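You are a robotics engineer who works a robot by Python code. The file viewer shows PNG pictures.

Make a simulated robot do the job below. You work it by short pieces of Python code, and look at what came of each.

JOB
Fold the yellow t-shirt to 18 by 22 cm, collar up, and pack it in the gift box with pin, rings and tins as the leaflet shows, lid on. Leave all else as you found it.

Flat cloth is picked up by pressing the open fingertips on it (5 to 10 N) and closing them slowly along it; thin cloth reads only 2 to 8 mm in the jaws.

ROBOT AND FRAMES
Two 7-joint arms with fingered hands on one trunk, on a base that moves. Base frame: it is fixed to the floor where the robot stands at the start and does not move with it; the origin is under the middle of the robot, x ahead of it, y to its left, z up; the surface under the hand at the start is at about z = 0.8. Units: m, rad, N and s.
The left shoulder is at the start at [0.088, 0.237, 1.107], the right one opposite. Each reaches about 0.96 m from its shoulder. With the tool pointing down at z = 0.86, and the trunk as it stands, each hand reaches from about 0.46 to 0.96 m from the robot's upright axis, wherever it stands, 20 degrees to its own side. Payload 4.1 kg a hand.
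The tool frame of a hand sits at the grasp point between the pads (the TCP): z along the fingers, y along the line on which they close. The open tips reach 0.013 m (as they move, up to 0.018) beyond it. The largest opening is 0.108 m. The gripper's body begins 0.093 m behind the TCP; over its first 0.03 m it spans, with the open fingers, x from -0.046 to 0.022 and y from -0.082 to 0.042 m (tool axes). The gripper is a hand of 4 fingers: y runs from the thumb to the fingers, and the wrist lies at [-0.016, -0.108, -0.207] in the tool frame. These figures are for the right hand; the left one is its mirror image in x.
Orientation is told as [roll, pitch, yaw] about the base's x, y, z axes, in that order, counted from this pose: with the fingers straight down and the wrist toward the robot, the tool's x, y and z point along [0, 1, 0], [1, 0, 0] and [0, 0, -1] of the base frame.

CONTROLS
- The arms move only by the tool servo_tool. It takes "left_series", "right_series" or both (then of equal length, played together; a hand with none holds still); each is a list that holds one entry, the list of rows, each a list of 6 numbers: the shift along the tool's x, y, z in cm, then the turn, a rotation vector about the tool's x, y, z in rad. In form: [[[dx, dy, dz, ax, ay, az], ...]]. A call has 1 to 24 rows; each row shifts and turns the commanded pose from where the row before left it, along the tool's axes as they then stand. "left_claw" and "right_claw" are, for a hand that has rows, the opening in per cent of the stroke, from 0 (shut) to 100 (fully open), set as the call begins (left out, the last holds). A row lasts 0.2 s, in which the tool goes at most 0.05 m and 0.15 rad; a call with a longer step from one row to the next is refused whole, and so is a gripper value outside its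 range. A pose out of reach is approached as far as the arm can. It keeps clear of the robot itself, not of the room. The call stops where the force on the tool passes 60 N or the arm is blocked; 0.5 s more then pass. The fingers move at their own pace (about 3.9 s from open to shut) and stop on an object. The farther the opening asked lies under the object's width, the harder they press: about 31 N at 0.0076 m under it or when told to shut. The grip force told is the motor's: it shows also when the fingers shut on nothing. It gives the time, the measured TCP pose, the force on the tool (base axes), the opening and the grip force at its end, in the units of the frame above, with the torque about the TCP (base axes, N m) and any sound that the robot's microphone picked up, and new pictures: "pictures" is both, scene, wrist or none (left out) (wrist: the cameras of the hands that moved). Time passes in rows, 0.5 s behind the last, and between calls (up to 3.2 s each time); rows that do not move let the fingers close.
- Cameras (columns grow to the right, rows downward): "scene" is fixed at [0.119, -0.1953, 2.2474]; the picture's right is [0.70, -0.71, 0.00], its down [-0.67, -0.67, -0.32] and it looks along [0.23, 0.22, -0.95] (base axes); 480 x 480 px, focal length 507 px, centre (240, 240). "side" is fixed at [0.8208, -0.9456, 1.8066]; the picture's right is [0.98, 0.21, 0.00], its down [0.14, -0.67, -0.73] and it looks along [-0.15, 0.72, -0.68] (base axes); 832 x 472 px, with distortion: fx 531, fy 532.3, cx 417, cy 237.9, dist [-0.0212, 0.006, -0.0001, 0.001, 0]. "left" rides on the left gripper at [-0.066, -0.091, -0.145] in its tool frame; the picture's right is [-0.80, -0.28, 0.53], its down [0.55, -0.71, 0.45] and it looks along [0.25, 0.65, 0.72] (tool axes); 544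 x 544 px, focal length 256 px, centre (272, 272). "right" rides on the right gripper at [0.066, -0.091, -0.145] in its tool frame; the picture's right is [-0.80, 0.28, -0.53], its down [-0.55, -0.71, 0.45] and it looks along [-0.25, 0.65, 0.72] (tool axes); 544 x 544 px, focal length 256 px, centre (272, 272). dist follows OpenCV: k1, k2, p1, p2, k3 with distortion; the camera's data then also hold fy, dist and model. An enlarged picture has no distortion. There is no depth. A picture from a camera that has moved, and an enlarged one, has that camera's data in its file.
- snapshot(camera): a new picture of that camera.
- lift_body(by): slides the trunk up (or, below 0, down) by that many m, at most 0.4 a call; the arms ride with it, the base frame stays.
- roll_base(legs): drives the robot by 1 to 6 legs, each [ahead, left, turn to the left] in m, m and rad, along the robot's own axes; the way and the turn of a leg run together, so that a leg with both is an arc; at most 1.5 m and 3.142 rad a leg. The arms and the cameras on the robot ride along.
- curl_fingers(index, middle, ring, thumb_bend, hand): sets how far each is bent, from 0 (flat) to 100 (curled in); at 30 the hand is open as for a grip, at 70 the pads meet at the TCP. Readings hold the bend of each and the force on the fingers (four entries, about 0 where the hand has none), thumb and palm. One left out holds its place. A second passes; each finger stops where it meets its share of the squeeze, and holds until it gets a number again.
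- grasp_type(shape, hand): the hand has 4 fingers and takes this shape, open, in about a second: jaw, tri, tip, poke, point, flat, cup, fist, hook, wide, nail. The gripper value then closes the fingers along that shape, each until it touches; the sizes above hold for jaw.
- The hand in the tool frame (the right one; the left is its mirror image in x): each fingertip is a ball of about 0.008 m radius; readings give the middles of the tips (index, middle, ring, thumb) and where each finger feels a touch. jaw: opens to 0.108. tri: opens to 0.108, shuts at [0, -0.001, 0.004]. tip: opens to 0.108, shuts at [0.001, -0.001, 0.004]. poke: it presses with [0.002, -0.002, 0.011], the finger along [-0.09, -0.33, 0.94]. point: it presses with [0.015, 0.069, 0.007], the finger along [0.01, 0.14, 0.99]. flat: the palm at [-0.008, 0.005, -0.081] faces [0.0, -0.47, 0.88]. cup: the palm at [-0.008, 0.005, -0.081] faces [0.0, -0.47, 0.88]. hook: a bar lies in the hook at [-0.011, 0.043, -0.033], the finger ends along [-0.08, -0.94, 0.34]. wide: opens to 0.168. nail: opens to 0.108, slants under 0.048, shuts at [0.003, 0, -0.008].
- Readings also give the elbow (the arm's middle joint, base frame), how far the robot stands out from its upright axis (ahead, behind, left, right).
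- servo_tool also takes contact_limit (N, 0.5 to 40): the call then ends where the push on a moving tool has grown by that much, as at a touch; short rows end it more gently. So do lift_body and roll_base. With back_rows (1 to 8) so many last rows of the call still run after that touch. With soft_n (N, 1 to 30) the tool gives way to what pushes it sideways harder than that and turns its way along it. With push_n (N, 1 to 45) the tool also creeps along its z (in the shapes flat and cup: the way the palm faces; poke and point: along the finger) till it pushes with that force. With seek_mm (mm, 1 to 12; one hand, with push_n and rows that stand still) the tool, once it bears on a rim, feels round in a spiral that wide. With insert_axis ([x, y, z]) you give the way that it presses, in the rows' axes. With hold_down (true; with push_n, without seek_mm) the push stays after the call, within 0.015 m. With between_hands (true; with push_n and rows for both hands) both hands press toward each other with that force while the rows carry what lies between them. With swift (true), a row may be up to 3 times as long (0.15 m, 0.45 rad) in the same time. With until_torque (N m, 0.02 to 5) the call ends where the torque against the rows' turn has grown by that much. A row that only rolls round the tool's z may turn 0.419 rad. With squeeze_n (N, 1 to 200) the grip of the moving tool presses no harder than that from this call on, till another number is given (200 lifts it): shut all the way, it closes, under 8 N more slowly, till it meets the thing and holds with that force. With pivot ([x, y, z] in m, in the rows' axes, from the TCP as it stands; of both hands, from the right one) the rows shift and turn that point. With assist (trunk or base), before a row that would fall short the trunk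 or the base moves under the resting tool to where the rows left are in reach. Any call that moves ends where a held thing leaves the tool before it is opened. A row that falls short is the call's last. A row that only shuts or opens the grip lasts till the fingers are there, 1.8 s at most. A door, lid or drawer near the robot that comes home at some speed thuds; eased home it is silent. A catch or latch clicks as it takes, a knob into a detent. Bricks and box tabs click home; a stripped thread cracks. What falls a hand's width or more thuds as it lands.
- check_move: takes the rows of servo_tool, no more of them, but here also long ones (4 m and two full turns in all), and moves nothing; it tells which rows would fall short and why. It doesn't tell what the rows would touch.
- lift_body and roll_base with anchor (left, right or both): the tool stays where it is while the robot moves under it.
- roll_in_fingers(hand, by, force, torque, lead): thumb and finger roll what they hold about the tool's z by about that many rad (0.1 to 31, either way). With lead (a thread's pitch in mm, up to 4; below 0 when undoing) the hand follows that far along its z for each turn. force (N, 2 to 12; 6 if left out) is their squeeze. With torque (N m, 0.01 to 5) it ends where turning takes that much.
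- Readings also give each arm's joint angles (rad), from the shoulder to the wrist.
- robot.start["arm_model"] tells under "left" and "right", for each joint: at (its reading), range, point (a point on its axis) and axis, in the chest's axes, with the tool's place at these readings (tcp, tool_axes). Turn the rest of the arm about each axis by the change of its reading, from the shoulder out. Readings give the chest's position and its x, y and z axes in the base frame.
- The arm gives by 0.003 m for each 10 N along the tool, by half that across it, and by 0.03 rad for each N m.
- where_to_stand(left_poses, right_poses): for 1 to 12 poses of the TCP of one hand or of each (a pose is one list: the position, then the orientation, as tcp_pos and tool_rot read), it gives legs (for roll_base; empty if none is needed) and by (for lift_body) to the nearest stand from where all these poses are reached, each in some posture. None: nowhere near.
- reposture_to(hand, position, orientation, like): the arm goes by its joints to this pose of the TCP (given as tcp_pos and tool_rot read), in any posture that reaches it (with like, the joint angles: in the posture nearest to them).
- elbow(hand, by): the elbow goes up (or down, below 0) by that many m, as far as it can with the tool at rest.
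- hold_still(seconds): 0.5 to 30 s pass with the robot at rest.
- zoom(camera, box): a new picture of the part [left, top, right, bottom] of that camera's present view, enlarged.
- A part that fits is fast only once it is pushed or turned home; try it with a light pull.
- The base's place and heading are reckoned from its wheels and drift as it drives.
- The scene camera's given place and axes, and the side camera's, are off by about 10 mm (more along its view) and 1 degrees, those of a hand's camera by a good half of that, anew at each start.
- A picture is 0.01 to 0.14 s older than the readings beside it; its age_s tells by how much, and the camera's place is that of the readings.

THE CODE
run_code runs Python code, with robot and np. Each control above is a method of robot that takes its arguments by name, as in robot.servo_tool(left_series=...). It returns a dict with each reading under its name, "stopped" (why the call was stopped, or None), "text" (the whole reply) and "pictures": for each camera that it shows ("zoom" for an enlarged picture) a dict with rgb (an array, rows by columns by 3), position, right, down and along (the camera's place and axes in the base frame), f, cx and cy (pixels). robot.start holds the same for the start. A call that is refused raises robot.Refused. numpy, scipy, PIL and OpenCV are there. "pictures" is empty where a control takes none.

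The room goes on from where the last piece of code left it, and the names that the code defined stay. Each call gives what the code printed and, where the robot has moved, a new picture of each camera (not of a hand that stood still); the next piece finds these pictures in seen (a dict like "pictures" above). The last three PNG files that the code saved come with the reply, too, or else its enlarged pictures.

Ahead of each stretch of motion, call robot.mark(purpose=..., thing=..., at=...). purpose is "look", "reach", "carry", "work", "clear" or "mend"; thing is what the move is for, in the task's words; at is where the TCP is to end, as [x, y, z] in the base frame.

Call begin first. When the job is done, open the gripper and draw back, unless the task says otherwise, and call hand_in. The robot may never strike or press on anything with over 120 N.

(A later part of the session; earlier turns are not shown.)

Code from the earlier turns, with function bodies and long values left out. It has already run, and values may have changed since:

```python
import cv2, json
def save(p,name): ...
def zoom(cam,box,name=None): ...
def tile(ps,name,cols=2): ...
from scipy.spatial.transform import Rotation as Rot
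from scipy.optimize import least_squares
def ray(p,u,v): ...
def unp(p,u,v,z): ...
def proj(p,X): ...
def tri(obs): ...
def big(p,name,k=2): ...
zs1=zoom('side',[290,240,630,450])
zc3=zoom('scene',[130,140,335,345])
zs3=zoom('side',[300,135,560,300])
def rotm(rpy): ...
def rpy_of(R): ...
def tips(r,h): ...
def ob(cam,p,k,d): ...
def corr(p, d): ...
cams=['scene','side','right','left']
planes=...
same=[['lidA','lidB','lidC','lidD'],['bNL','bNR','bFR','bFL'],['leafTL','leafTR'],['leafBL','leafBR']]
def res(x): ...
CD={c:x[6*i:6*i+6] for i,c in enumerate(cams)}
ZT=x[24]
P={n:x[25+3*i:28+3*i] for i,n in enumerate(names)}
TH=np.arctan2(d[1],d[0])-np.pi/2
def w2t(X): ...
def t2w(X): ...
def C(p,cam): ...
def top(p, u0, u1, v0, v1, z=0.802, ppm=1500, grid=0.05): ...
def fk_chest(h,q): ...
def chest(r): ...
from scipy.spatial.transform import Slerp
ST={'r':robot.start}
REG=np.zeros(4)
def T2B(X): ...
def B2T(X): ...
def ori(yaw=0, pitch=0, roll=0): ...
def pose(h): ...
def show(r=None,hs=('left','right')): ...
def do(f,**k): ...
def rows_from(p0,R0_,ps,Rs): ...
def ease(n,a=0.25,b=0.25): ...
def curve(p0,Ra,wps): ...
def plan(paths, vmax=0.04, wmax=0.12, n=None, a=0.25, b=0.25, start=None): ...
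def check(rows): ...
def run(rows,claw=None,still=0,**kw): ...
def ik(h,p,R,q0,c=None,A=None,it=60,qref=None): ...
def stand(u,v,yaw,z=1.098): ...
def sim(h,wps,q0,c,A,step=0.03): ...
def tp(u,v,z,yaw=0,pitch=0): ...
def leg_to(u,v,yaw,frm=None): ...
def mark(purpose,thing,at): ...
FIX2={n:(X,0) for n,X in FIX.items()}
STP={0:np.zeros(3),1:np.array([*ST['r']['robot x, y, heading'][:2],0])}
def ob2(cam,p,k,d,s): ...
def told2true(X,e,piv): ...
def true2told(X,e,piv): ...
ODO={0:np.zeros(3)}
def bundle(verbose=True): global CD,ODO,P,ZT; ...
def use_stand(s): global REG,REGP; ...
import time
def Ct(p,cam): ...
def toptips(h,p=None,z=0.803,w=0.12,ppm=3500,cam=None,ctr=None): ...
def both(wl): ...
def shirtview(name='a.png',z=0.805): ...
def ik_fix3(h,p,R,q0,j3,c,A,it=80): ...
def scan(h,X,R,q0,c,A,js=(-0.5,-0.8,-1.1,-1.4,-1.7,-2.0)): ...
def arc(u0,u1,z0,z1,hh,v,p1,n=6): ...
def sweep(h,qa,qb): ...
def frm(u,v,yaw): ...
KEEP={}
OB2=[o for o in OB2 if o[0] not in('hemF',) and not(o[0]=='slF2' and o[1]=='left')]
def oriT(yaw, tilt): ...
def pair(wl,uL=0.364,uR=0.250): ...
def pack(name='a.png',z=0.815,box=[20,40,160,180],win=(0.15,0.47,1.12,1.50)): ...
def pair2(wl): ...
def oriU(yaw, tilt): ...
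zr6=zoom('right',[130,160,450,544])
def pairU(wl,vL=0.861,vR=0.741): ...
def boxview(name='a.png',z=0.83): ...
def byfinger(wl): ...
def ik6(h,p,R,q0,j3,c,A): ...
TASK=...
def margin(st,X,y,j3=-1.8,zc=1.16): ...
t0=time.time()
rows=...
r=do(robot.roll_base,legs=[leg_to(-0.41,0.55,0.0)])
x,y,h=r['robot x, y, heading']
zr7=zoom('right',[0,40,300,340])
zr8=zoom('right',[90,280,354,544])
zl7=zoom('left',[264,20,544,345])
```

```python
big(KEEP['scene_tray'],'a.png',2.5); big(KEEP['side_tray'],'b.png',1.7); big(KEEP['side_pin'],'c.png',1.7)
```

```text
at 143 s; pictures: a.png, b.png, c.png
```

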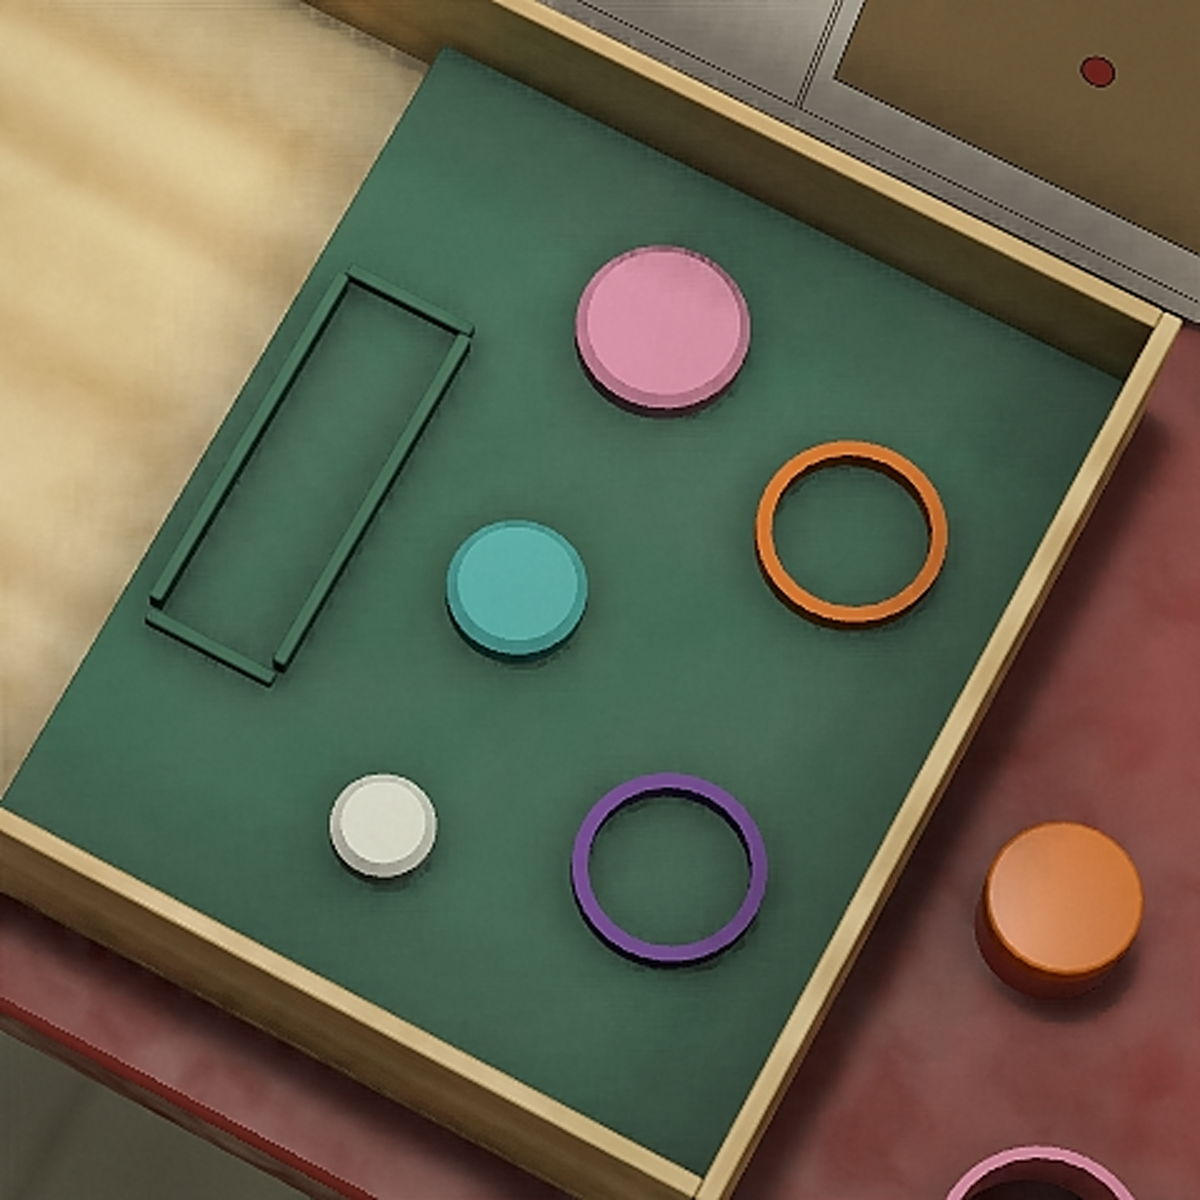

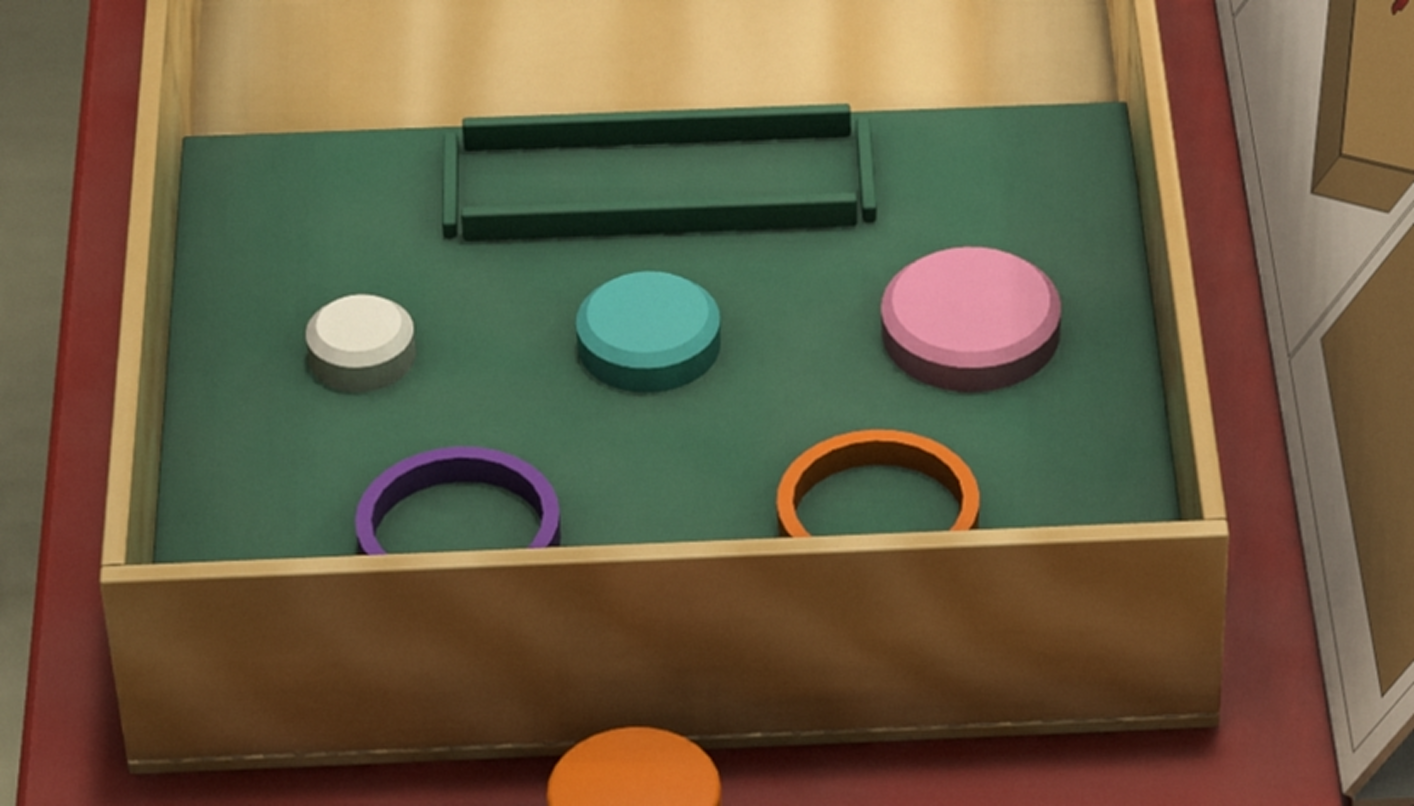

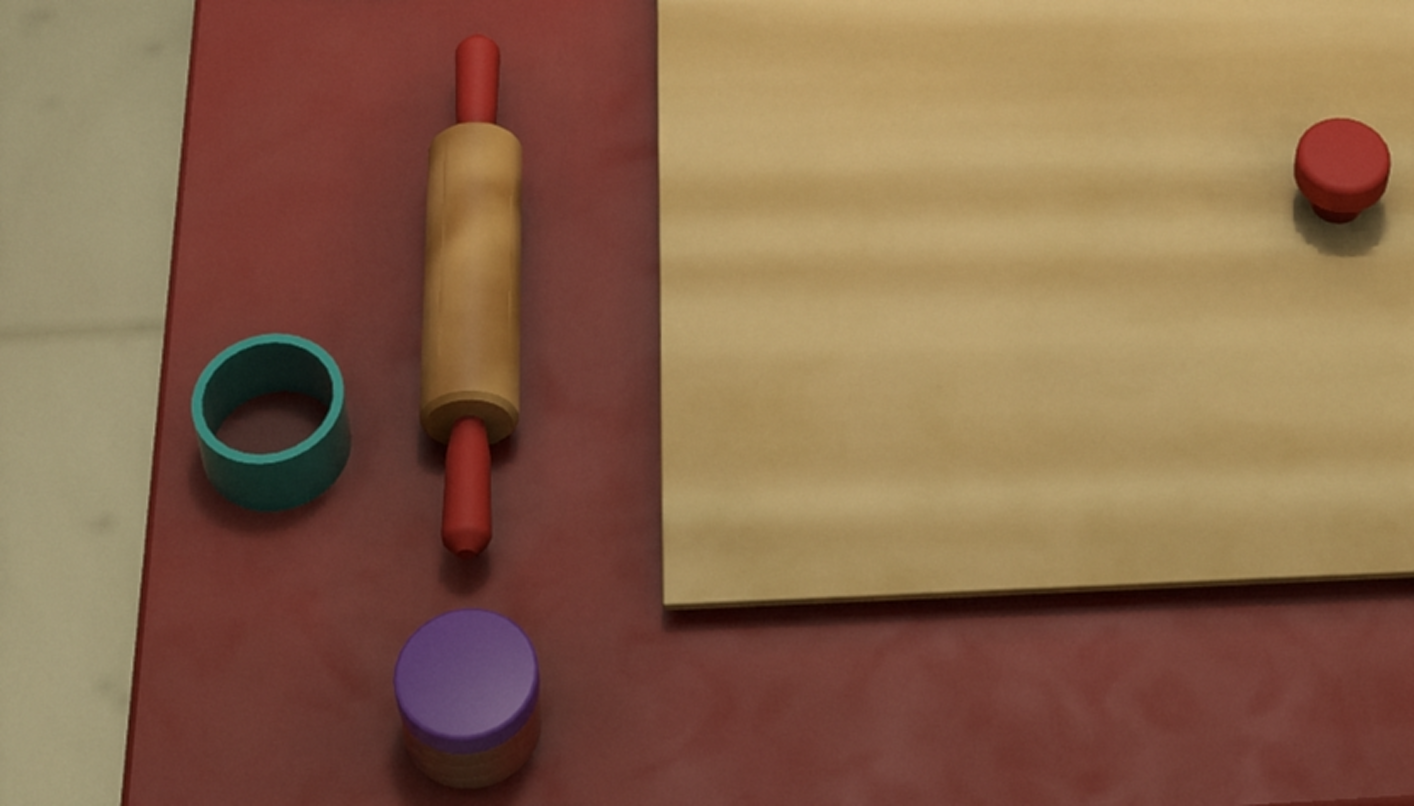

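```python
STP[4]=np.array([*ST['r']['robot x, y, heading'][:2],0])
OB2=[o for o in OB2 if not (o[0] in('cr1','cr2','cr3','cr4'))]
same=[g for g in same if g[0]!='cr1']
ob2('right',zr7,2.2,dict(bFR=(428,107),leafBR=(555,345),leafFoot=(803,211),wr=(798,277),lidA=(402,738),lidB=(1013,262),knob=(1115,596),Rix4=(1093,936),Rmi4=(1164,981)),4)
ob2('right',zr8,2.2,dict(tr=(605,738),pt=(1060,617),tNR=(1023,1168)),4)
ob2('left',zl7,2.2,dict(bFL=(248,761),bNL=(979,1103),bNLb=(969,1177),pinkpeg=(817,254),tealpeg=(1057,239),ocol=(989,124),trayF=(594,441),Lix4=(173,882),Lmi4=(102,925)),4)
ob2('scene',KEEP['scene_tray'],2.5,dict(pinkpeg=(664,321),tealpeg=(518,580),whitepeg=(384,819),ocol=(852,531),pcol=(670,867),bFR=(1183,318),ot=(1065,895),trayF=(445,46)),2)
ob2('side',KEEP['side_tray'],1.7,dict(pinkpeg=(971,298),tealpeg=(648,319),whitepeg=(360,323),ocol=(878,492),pcol=(458,511),bNR=(102,580),bFR=(1227,532),trayF=(1126,102),trayN=(184,137)),2)
ob2('side',KEEP['side_pin'],1.7,dict(tr=(268,398),pt=(467,674),knob=(1342,158),lidD=(664,604)),2)
t=tips(ST['r'],'right'); FIX2.update(Rix4=(t[0],4),Rmi4=(t[1],4)); t=tips(ST['r'],'left'); FIX2.update(Lix4=(t[0],4),Lmi4=(t[1],4))
# drop the coarser repeats of the same points
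OB2=[o for o in OB2 if not ((o[2] is zc3 and o[0] in('pinkpeg','tealpeg','whitepeg','ocol','bFR','ot')) or (o[2] is zs3 and o[0] in('pinkpeg','bNR','bFR')) or (o[2] is zs1 and o[0] in('tr','pt','knob','lidD')))]
P['trayF']=t2w([0.3,0.685,0.82]); P['trayN']=t2w([0.033,0.685,0.82]); P['pcol']=t2w([0.11,0.511,0.83]); same+= [['trayF','trayN'],['ocol','pcol']]
INT={c:np.zeros(2) for c in cams}
def bundle2(free_int=True,pr=1.8):
    global CD,ZT,P,ODO,INT,NU
    names=sorted({o[0] for o in OB2 if o[0] not in FIX2}); ns=len(STP)-1; ni={n:i for i,n in enumerate(names)}
    groups={}
    for o in OB2: groups.setdefault(id(o[2]),[]).append(o)
    groups=list(groups.values())
    keys=sorted({(g[0][1],tuple(np.round(g[0][2]['position'],4))) for g in groups if g[0][1] in('left','right')}); ki={k:i for i,k in enumerate(keys)}
    k1=25+3*ns; k2=k1+8; k3=k2+6*len(keys)
    def un(x): return {c:x[6*i:6*i+6] for i,c in enumerate(cams)},x[24],{0:np.zeros(3),**{s:x[22+3*s:25+3*s] for s in range(1,ns+1)}},{c:x[k1+2*i:k1+2*i+2] for i,c in enumerate(cams)},x[k2:k3].reshape(-1,6),x[k3:].reshape(-1,3)
    order=[o for g in groups for o in g]
    def res(x):
        D,zt,E,I,N,Q=un(x); r=[]
        for g in groups:
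            c,p,s=g[0][1],g[0][2],g[0][5]; d=D[c]; hand=c in('left','right')
            if hand: d=d+N[ki[(c,tuple(np.round(p['position'],4)))]]
            q=corr(p,d)
            X=np.array([told2true(FIX2[o[0]][0],E[FIX2[o[0]][1]],STP[FIX2[o[0]][1]]) if o[0] in FIX2 else Q[ni[o[0]]] for o in g])
            if hand: X=true2told(X,E[s],STP[s])
            n=(proj(q,X)-[p['cx'],p['cy']])/p['f']; n=n*(1+I[c][0]+I[c][1]*(n**2).sum(1,keepdims=True))
            e=(n-(np.array([o[3:5] for o in g])-[p['cx'],p['cy']])/p['f'])*((X-q['position'])@q['along'])[:,None]
            r.append((e/np.array([[0.001 if o[0] in FIX2 else 0.0007] for o in g])).ravel())
        for c in cams:
            s=1 if c in('scene','side') else 0.55
            r+=[D[c][:3]/(np.array([.006,.006,.018])*s),D[c][3:]/(0.011*s),I[c]/([0.01,0.01] if free_int else [1e-5,1e-5])]
        r.append((N/[.0005,.0005,.0005,.0015,.0015,.0015]).ravel())
        for s in range(1,ns+1): r.append(E[s]/[.03,.03,.06])
        for k,(nn,h) in planes.items(): r.append([(Q[ni[n]][2]-zt-h)/0.001 for n in nn])
        r.append([(zt-0.800)/0.0007])
        for g in same: r.append([(Q[ni[n]][2]-Q[ni[g[0]]][2])/0.0004 for n in g[1:]])
        return np.concatenate(r)
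    x0=np.concatenate([CD[c] for c in cams]+[[ZT]]+[ODO.get(s,ODO[max(ODO)]) for s in range(1,ns+1)]+[np.zeros(8),np.zeros(6*len(keys))]+[P[n] for n in names])
    sol=least_squares(res,x0,loss='soft_l1',x_scale=0.01,max_nfev=30)
    CD,ZT,ODO,INT,NU,Q=un(sol.x); P={**P,**{n:Q[ni[n]] for n in names}}; r=res(sol.x)
    print(CD,ZT,ODO,INT,sol.cost,len(order))
    for i,o in enumerate(order):
        if np.abs(r[2*i:2*i+2]).max()>pr: print(o[:2],o[5],r[2*i:2*i+2])
bundle2(False); bundle2(True)
```

```text
{'scene': array([-0.002 ,  0.0007,  0.0219,  0.    , -0.0017, -0.003 ]), 'side': array([-0.0037, -0.0003,  0.0031, -0.0091,  0.004 , -0.0074]), 'right': array([ 0.    ,  0.0004, -0.0022, -0.0115,  0.0104, -0.0078]), 'left': array([-0.0022, -0.0014,  0.0187, -0.0044, -0.0093, -0.0096])} 0.7999032494924553 {0: array([0., 0., 0.]), 1: array([ 0.002 , -0.0008, -0.0097]), 2: array([ 0.0067, -0.0045, -0.006 ]), 3: array([-0.0064, -0.0059, -0.0419]), 4: array([-0.0157, -0.0102, -0.0448])} {'scene': array([0., 0.]), 'side': array([-0.,  0.]), 'right': array([-0., -0.]), 'left': array([0., 0.])} 82.94085411451405 156
('knob', 'right') 0 [ 0.3393 -1.8592]
('bFL', 'side') 0 [-0.6154 -2.7511]
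('leafTR', 'side') 0 [-0.0638 -1.914 ]
('bFR', 'right') 2 [-1.0015 -3.8785]
('tNR', 'right') 2 [-0.9945 -2.0264]
('bNR', 'left') 2 [2.038  0.3941]
('tealpeg', 'left') 2 [-0.8044 -1.8193]
('lidC', 'right') 3 [-1.3404  2.7939]
('bFR', 'left') 3 [ 2.4811 -1.0889]
('pinkpeg', 'left') 3 [-2.0005 -0.2709]
('pt', 'right') 4 [-0.0288 -4.7086]
('tNR', 'right') 4 [-0.3744  2.5186]
('pinkpeg', 'left') 4 [-0.1007  2.315 ]
('pinkpeg', 'side') 2 [0.3431 2.256 ]
{'scene': array([-0.0018,  0.0021,  0.0172,  0.0011, -0.0016, -0.0028]), 'side': array([-0.004 , -0.0005,  0.0042, -0.0093,  0.0044, -0.0075]), 'right': array([ 0.0003,  0.0005, -0.002 , -0.011 ,  0.01  , -0.008 ]), 'left': array([-0.0022, -0.0009,  0.0158, -0.0029, -0.0093, -0.0097])} 0.7999758226821675 {0: array([0., 0., 0.]), 1: array([ 0.0016, -0.0011, -0.0088]), 2: array([ 0.0053, -0.0047, -0.0052]), 3: array([-0.0063, -0.0064, -0.0409]), 4: array([-0.016 , -0.0108, -0.0438])} {'scene': array([0.0036, 0.0003]), 'side': array([-0.0009,  0.0013]), 'right': array([ 0.001 , -0.0014]), 'left': array([0.0051, 0.0029])} 80.64550365281013 156
('knob', 'right') 0 [ 0.2192 -1.8696]
('bFL', 'side') 0 [-0.5073 -2.8183]
('bFR', 'right') 2 [-0.8473 -3.7846]
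('knob', 'right') 2 [-0.0661  1.8917]
('tNR', 'right') 2 [-1.104  -2.0587]
('pt', 'right') 2 [1.2017 1.9217]
('bNR', 'left') 2 [2.0907 0.2889]
('pt', 'left') 2 [-1.813   0.2651]
('lidC', 'right') 3 [-1.3914  2.7973]
('pinkpeg', 'left') 3 [-3.1222 -0.2117]
('pt', 'right') 4 [-0.0446 -4.7225]
('tNR', 'right') 4 [-0.316  2.379]
('pinkpeg', 'left') 4 [-0.0829  2.4762]
('pinkpeg', 'side') 2 [0.3482 2.1279]
at 143 s; pictures: none, as the robot has not moved
```

```python
bad={('bFR','right',2),('pt','right',4),('lidC','right',3),('bFL','side',0),('pt','right',2),('pt','left',2),('tNR','right',2)}
OB2=[o for o in OB2 if (o[0],o[1],o[5]) not in bad]
bundle2(False,pr=2.2); use_stand(4); show()
def Cs(p,cam,s):
    q=corr(p,CD[cam])
    if cam in('left','right'):
        Rz=Rot.from_euler('z',ODO[s][2]).as_matrix(); q['position']=told2true(q['position'],ODO[s],STP[s])
        for k in('right','down','along'): q[k]=Rz.T@q[k]
    return q
def samp(p,XT):
    q=(proj(p,t2w(XT.reshape(-1,3)))-0.5).astype(np.float32).reshape(*XT.shape[:-1],2)
    if 'blur' not in p: p['blur']=cv2.GaussianBlur(p['rgb'].astype(np.float32),(0,0),0.8)
    H,W=p['rgb'].shape[:2]; ok=(q[...,0]>1)&(q[...,0]<W-2)&(q[...,1]>1)&(q[...,1]<H-2)
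    return cv2.remap(p['blur'],q[...,0],q[...,1],cv2.INTER_LINEAR),ok
def fitann(p,c,z,r,w,search=0.004,n=90,vis=None):
    # bright annulus of middle radius r and width w in the plane z: returns centre, inner and outer radius
    a=np.arange(n)*2*np.pi/n; D=np.stack([np.cos(a),np.sin(a)],1); c=np.array(c[:2],float)
    for band in(search,0.0015,0.001):
        s=np.arange(-band-w,band+w,0.00005); X=np.concatenate([c+D[:,None]*(r+s)[None,:,None],np.full((n,len(s),1),z)],2)
        I,ok=samp(p,X); V=I.max(2)+0.0; g=np.gradient(cv2.GaussianBlur(V,(0,0),sigmaX=3,sigmaY=0.01),axis=1)
        pts=[];kind=[];wt=[]
        for i in range(n):
            if not ok[i].all() or (vis and not vis(a[i])): continue
            for k,sg in((0,1),(1,-1)):
                m=np.abs(s+sg*w/2)<band; j=np.argmax(np.where(m,g[i]*sg,-1e9))
                pts.append(c+D[i]*(r+s[j])); kind.append(k); wt.append(g[i,j]*sg)
        pts=np.array(pts);kind=np.array(kind);wt=np.array(wt); keep=wt>0.3*np.percentile(wt,70); pts,kind=pts[keep],kind[keep]
        f=least_squares(lambda x:(np.linalg.norm(pts-x[:2],axis=1)-x[2+kind])/0.0002,[*c,r-w/2,r+w/2],loss='cauchy')
        c=f.x[:2]; r=f.x[2:].mean(); w=f.x[3]-f.x[2]
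    return c,f.x[2],f.x[3],float(np.mean(np.abs(f.fun)<1.5))
def fitdisc(p,c,z,r,search=0.002,n=90,vis=None):
    a=np.arange(n)*2*np.pi/n; D=np.stack([np.cos(a),np.sin(a)],1); c=np.array(c[:2],float)
    for band in(search,0.001,0.0007):
        s=np.arange(-band-.0005,band+.0005,0.00005); X=np.concatenate([c+D[:,None]*(r+s)[None,:,None],np.full((n,len(s),1),z)],2)
        I,ok=samp(p,X); g=np.linalg.norm(np.gradient(cv2.GaussianBlur(I,(0,0),sigmaX=3,sigmaY=0.01),axis=1),axis=2); g[:,np.abs(s)>band]=0
        j=g.argmax(1); keep=ok.all(1)&np.array([vis(t) if vis else True for t in a]); pts=(c+D*(r+s[j])[:,None])[keep]
        f=least_squares(lambda x:(np.linalg.norm(pts-x[:2],axis=1)-x[2])/0.0002,[*c,r],loss='cauchy'); c=f.x[:2]; r=f.x[2]
    return c,r,float(np.mean(np.abs(f.fun)<1.5))
for n in P:
    if n[0] in 'btpwokl': print(n,w2t(P[n]))
V={'sc':Cs(KEEP['scene_tray'],'scene',0),'sd':Cs(KEEP['side_tray'],'side',0),'r6':Cs(zr6,'right',3),'l7':Cs(zl7,'left',4)}
for n,r_ in(('ocol',0.025),('pcol',0.0255)):
    X=w2t(P[n])
    for k,p in V.items():
        try: print(n,k,fitann(p,X,X[2],r_,0.004))
        except Exception as e: print(n,k,'-')
V2={'sc':Cs(KEEP['scene_pinside'],'scene',0),'sd':Cs(KEEP['side_pin'],'side',0),'sd2':Cs(KEEP['side_near'],'side',0),'r8':Cs(zr8,'right',4),'r7':Cs(zr7,'right',4),'scw':Cs(KEEP['scene_white'],'scene',0),'sdw':Cs(KEEP['side_white'],'side',0)}
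for n,r_ in(('tr',0.023),('pr',0.0275),('wr',0.017)):
    X=w2t(P[n])
    for k,p in V2.items():
        try: print(n,k,fitann(p,X,X[2],r_,0.003))
        except Exception as e: pass
```

```text
{'scene': array([-0.0027,  0.0003,  0.0217, -0.0003, -0.0013, -0.003 ]), 'side': array([-0.0032, -0.0004,  0.0031, -0.0093,  0.0037, -0.0071]), 'right': array([-0.    ,  0.0004, -0.0021, -0.0115,  0.0106, -0.0083]), 'left': array([-0.0024, -0.0016,  0.0186, -0.0049, -0.0088, -0.0098])} 0.7999091206653718 {0: array([0., 0., 0.]), 1: array([ 0.0022, -0.0009, -0.0094]), 2: array([ 0.0063, -0.0041, -0.0053]), 3: array([-0.0059, -0.0055, -0.0426]), 4: array([-0.0154, -0.0104, -0.0444])} {'scene': array([0., 0.]), 'side': array([-0.,  0.]), 'right': array([ 0., -0.]), 'left': array([0., 0.])} 62.64740176402871 149
('tNR', 'side') 0 [ 2.2165 -0.3883]
('pinkpeg', 'left') 3 [-2.3442 -0.3356]
('pinkpeg', 'left') 4 [-0.0244  2.3276]
t 143.4 stopped None {}
  left T [0.0909 1.0313 1.0199] rpy [ 0.     0.002 -0.44 ] F [2.0, 1.8, 1.9] open 0.1053 grip 0.1 ff [0.0, 0.0, 0.0, 0.0, 0.1, 0.1]
  right T [0.1025 0.1889 0.9345] rpy [0.    0.    0.012] F [0.3, 0.4, 1.1] open 0.0677 grip 0.1 ff [0.0, 0.0, 0.0, 0.1, 0.0, 0.0]
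bFL [0.308  0.9199 0.8702]
bFLb [0.3073 0.9181 0.801 ]
bFR [0.3082 0.4585 0.8704]
bNL [0.0258 0.9192 0.8703]
bNLb [0.025  0.9186 0.8003]
bNR [0.0271 0.4582 0.8705]
knob [0.3946 0.2112 0.8353]
leafBL [0.3357 0.848  0.8036]
leafBR [0.3392 0.427  0.8036]
leafFoot [0.53   0.4279 0.8033]
leafTL [0.4849 0.8487 1.0659]
leafTR [0.4886 0.4292 1.0659]
lidA [0.1665 0.3544 0.8106]
lidB [0.6284 0.3477 0.8106]
lidC [0.6236 0.0659 0.8108]
lidD [0.1623 0.0731 0.8106]
ocol [0.2218 0.5134 0.8355]
ot [0.1568 0.4147 0.8335]
pinkpeg [0.2512 0.5871 0.8362]
pr [0.0669 0.3766 0.8274]
pt [0.1035 0.0415 0.8315]
tFL [0.6553 1.4982 0.7991]
tFR [ 0.6561 -0.      0.7994]
tNR [0.0005 0.0003 0.7992]
tealpeg [0.1634 0.5871 0.8359]
tr [0.0377 0.1445 0.8272]
whitepeg [0.0855 0.5876 0.8364]
wr [0.4388 0.3904 0.8289]
trayF [0.3018 0.6844 0.8246]
trayN [0.0321 0.6851 0.8246]
pcol [0.112  0.513  0.8355]
ocol sc (array([0.2219, 0.5128]), np.float64(0.022279862947642406), np.float64(0.02656041291888372), 0.9722222222222222)
ocol sd (array([0.2222, 0.5123]), np.float64(0.022213673894552633), np.float64(0.02655610542901063), 0.9389312977099237)
ocol r6 (array([0.2232, 0.5126]), np.float64(0.021763765866557178), np.float64(0.026960688163599887), 0.6944444444444444)
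ocol l7 (array([0.2223, 0.5132]), np.float64(0.022181514226196894), np.float64(0.02662977560508779), 0.6666666666666666)
pcol sc (array([0.1117, 0.5127]), np.float64(0.02230920815292763), np.float64(0.026512569135775474), 0.9833333333333333)
pcol sd (array([0.1122, 0.5122]), np.float64(0.022250578680325324), np.float64(0.02651951918032801), 0.9242424242424242)
pcol r6 (array([0.1132, 0.5126]), np.float64(0.021938802921089684), np.float64(0.026575997870966928), 0.9)
pcol l7 -
tr sc (array([0.0377, 0.1435]), np.float64(0.020803499246887444), np.float64(0.02409250866135641), 0.9444444444444444)
tr sd (array([0.0382, 0.1446]), np.float64(0.020756641397073304), np.float64(0.024054154255306666), 1.0)
tr r8 (array([0.0385, 0.1442]), np.float64(0.02078549489859279), np.float64(0.02416066786891261), 1.0)
pr sc (array([0.0665, 0.3765]), np.float64(0.025795636728310995), np.float64(0.029073886775097802), 0.9444444444444444)
pr sd2 (array([0.0668, 0.3772]), np.float64(0.025810760498245867), np.float64(0.02910866634786378), 1.0)
pr r7 (array([0.0673, 0.3776]), np.float64(0.025845427419940028), np.float64(0.029243728763314096), 1.0)
wr r7 (array([0.4395, 0.3907]), np.float64(0.015302351214848927), np.float64(0.01954613724528788), 0.4853801169590643)
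wr scw (array([0.4391, 0.3901]), np.float64(0.015830071064067416), np.float64(0.019063307903579896), 1.0)
wr sdw (array([0.4394, 0.3893]), np.float64(0.015746509018382968), np.float64(0.019085007456814268), 1.0)
at 143 s; pictures: none, as the robot has not moved
```

```python
ims=[top(p,0.07,0.14,0.07,0.31,z=0.816,ppm=5000,grid=0.01) for p in(V2['sc'],V2['sd'],V2['r8'])]
tile(ims,'a.png',cols=1)
ims=[top(p,0.095,0.24,0.62,0.69,z=0.8335,ppm=6000,grid=0.01) for p in(V['sc'],V['sd'],V['r6'],V['l7'])]
tile(ims,'b.png',cols=4)
```

```text
at 143 s; pictures: a.png, b.png
```

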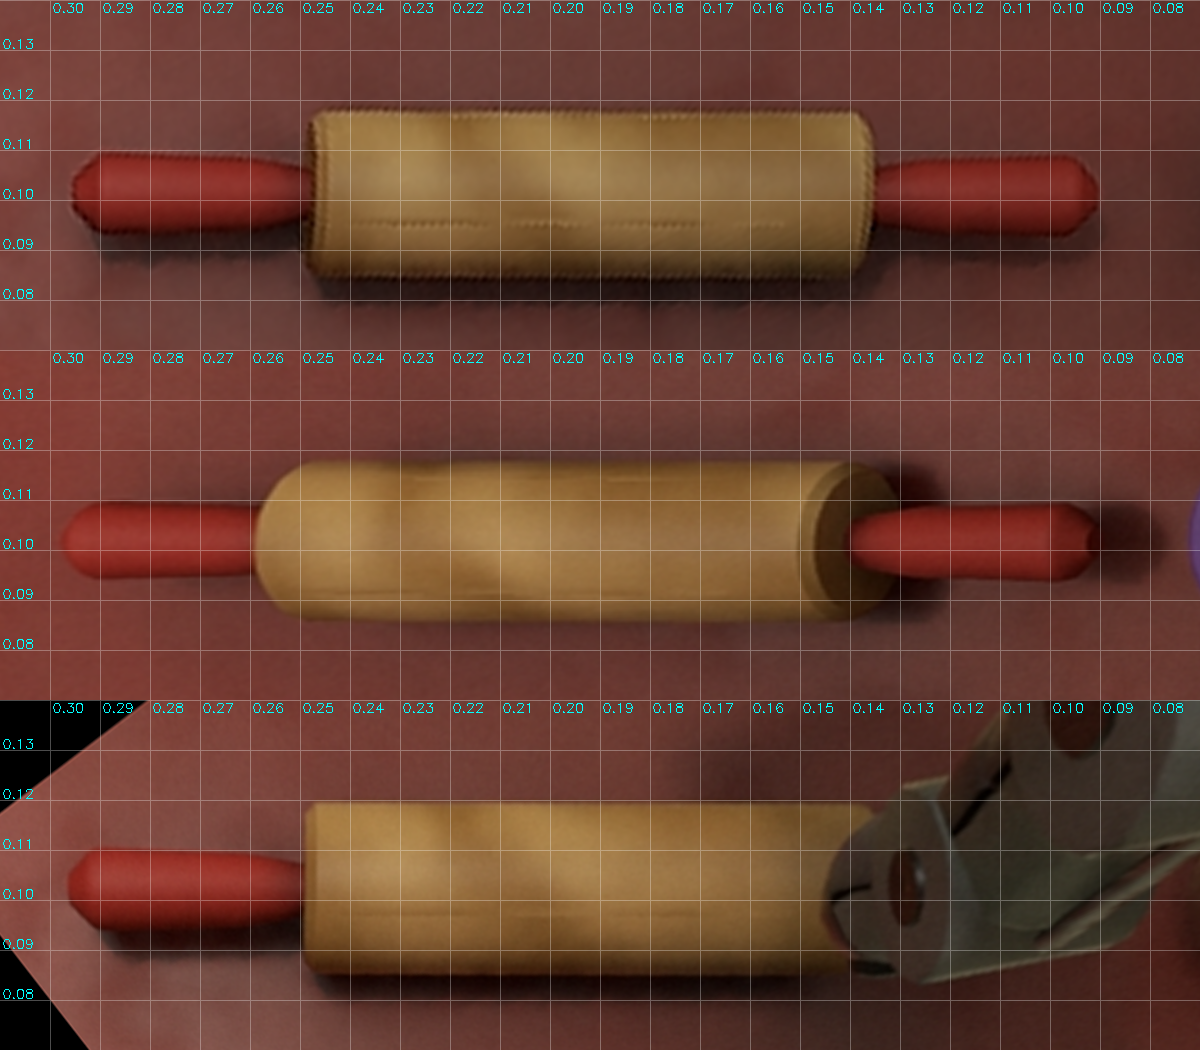

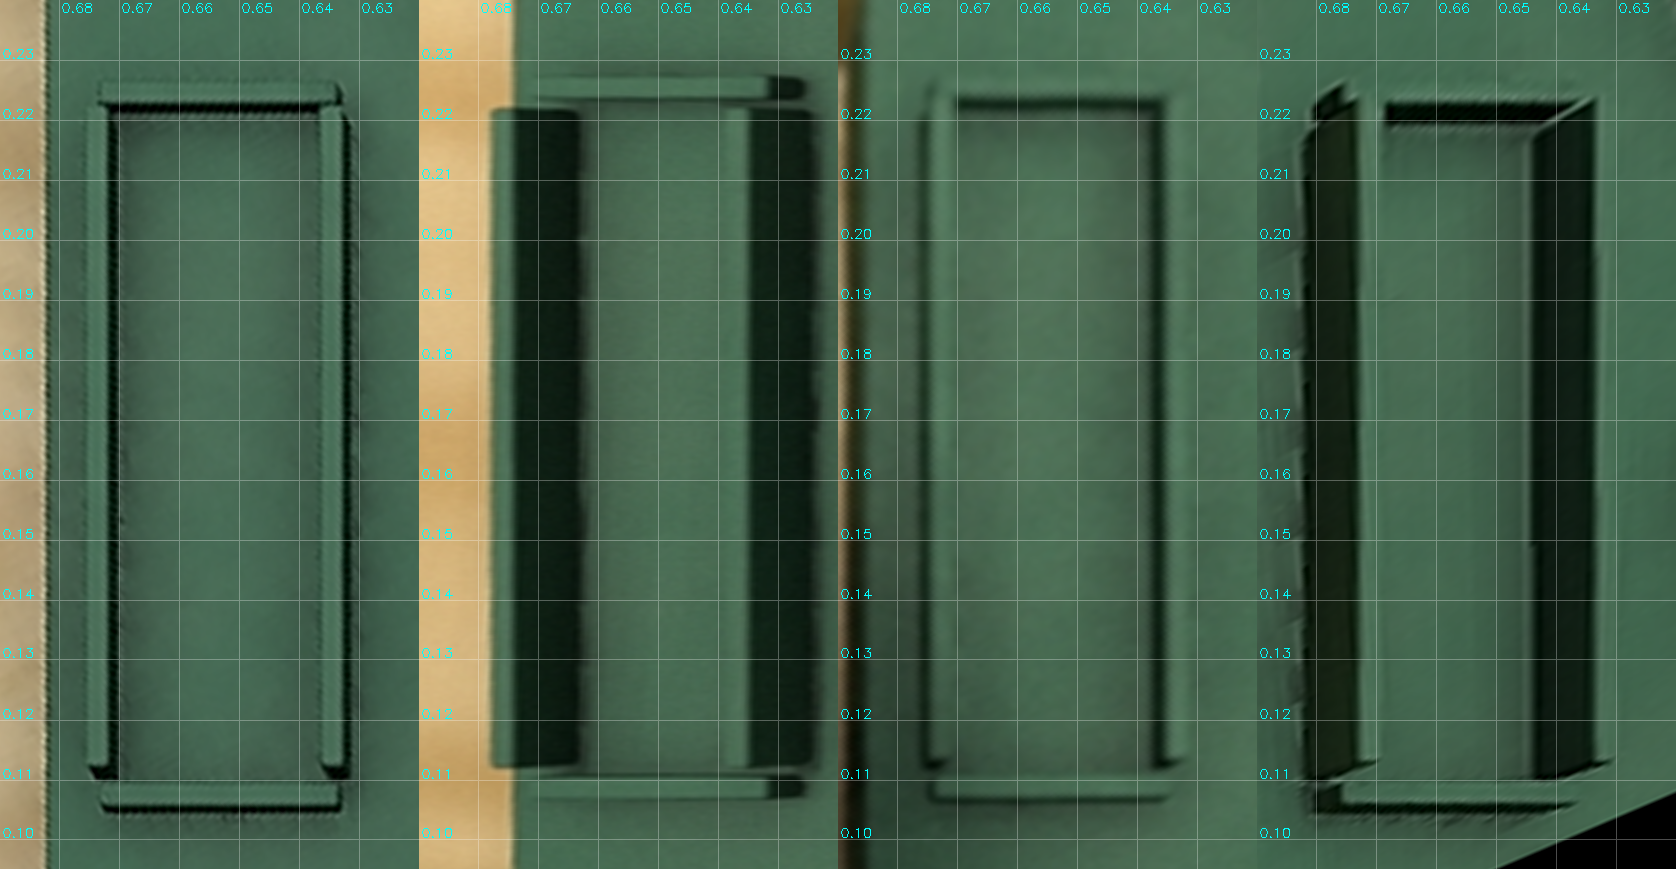

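```python
import inspect
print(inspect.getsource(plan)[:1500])
print(robot.start.keys())
show()
print(ST['r'].keys())
ps=robot.snapshot(camera='scene')['pictures']['scene']
pd=robot.snapshot(camera='side')['pictures']['side']
pr=robot.snapshot(camera='right')['pictures']['right']
big(ps,'a.png',2); big(pd,'b.png',2); big(pr,'c.png',2)
```

```text
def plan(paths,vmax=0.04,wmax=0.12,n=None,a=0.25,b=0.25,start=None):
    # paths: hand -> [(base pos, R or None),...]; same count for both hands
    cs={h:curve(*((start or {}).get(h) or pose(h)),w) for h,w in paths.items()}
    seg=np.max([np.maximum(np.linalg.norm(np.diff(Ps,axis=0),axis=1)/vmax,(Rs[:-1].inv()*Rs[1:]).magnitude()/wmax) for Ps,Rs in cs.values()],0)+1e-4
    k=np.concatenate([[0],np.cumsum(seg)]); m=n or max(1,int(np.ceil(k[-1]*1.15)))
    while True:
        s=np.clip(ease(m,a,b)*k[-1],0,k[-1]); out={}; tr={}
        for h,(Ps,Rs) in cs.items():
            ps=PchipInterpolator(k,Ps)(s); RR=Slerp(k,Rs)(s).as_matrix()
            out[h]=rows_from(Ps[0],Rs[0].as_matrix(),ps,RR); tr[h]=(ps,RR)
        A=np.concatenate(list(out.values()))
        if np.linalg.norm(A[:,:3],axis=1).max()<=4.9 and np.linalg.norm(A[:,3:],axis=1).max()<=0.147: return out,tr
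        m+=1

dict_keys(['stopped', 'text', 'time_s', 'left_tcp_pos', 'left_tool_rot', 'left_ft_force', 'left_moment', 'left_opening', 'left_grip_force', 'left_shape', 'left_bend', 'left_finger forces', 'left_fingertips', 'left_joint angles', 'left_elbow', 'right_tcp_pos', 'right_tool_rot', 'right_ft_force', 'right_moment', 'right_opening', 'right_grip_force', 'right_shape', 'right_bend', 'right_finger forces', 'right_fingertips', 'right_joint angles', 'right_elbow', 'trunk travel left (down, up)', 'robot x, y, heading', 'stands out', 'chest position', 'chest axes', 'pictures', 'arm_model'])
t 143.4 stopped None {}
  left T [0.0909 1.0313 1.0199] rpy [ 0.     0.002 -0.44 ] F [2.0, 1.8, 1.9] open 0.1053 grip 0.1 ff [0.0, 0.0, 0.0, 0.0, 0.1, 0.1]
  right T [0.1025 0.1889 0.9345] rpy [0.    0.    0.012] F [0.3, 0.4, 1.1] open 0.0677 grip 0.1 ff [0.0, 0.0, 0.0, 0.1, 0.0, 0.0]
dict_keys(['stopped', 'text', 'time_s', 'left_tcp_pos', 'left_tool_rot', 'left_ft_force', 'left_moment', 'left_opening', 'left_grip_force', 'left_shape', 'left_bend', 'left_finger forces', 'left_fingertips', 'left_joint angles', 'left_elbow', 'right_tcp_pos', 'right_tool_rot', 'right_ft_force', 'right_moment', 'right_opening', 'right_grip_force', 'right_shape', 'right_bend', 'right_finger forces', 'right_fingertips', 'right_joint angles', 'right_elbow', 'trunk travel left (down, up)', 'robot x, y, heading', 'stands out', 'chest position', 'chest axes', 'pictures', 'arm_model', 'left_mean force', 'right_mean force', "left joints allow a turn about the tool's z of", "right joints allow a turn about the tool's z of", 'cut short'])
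at 143 s; pictures: a.png, b.png, c.png
```

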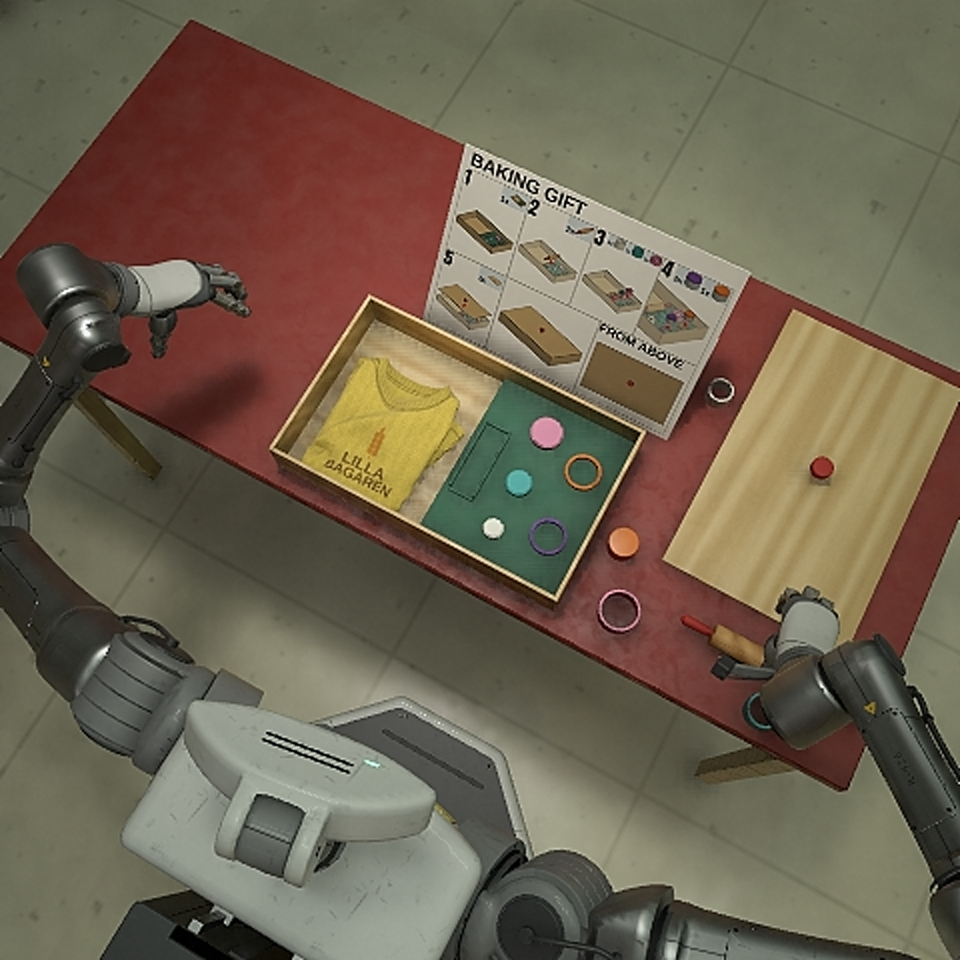

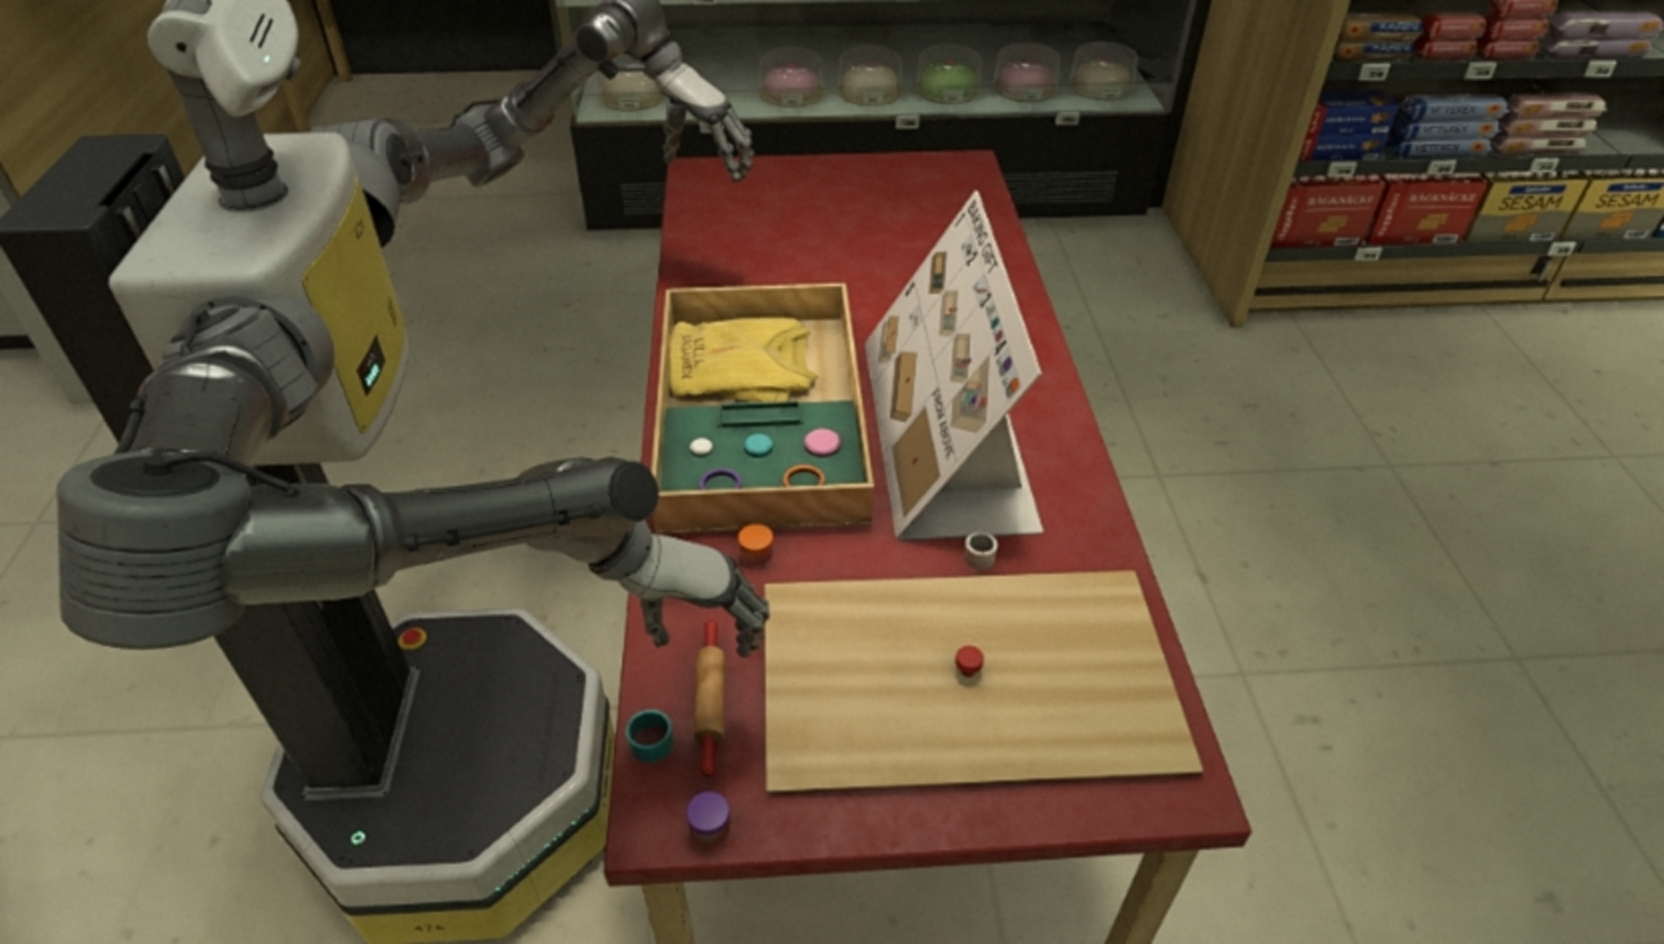

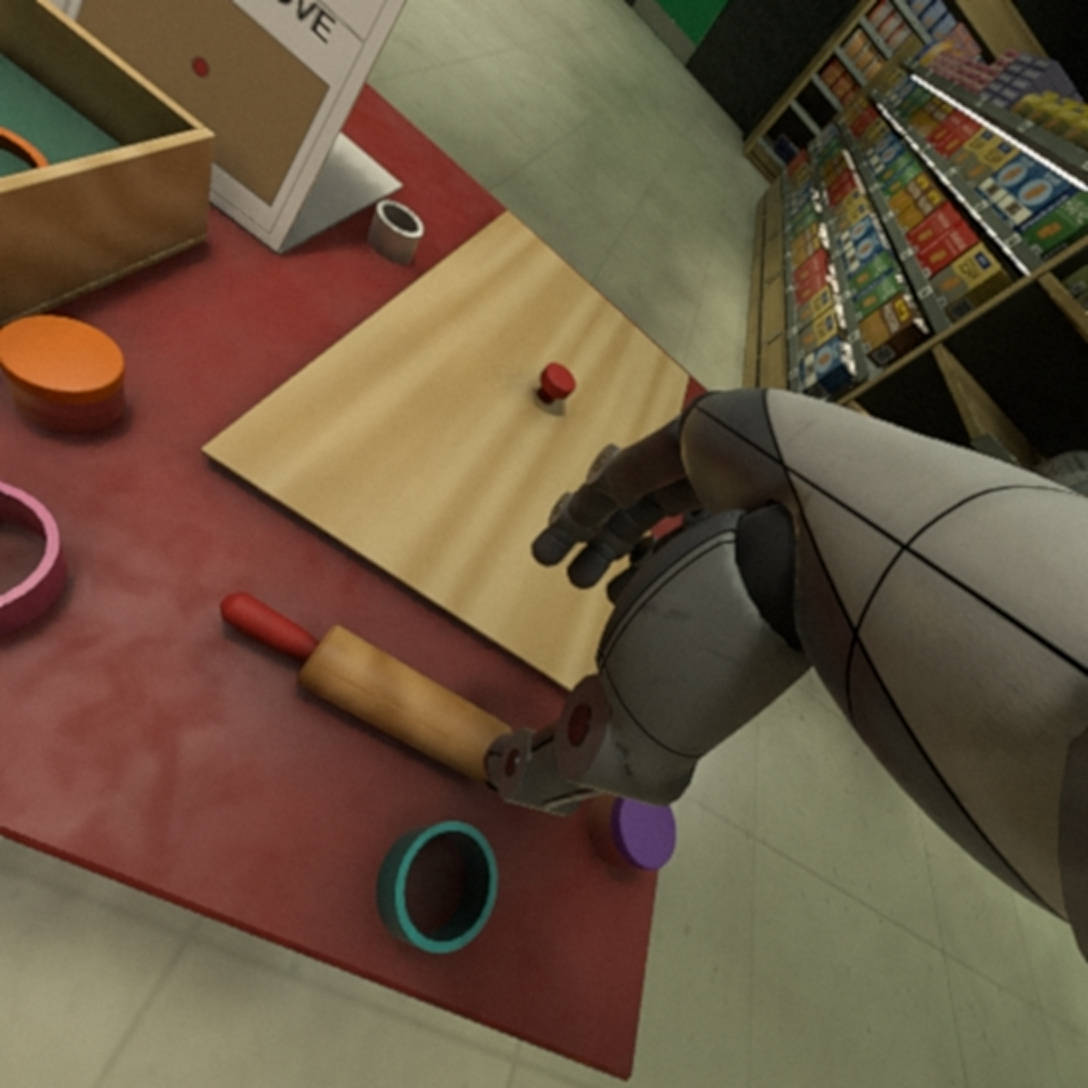

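```python
q=zoom('side',[290,305,430,410]); s=zoom('scene',[330,290,410,370]); r=zoom('right',[90,260,330,500])
ims=[top(Ct(x,c),0.05,0.155,0.07,0.32,z=0.816,ppm=5000,grid=0.01) for x,c in((q,'side'),(s,'scene'),(r,'right'))]
tile(ims,'a.png',1)
KEEP['pin1']=(q,s,r)
print(B2T(tips(ST['r'],'right')))
```

```text
[[0.1427 0.1981 0.931 ]
 [0.1449 0.1789 0.9303]
 [0.144  0.1608 0.9343]
 [0.0602 0.1836 0.9319]]
at 143 s; pictures: a.png
```

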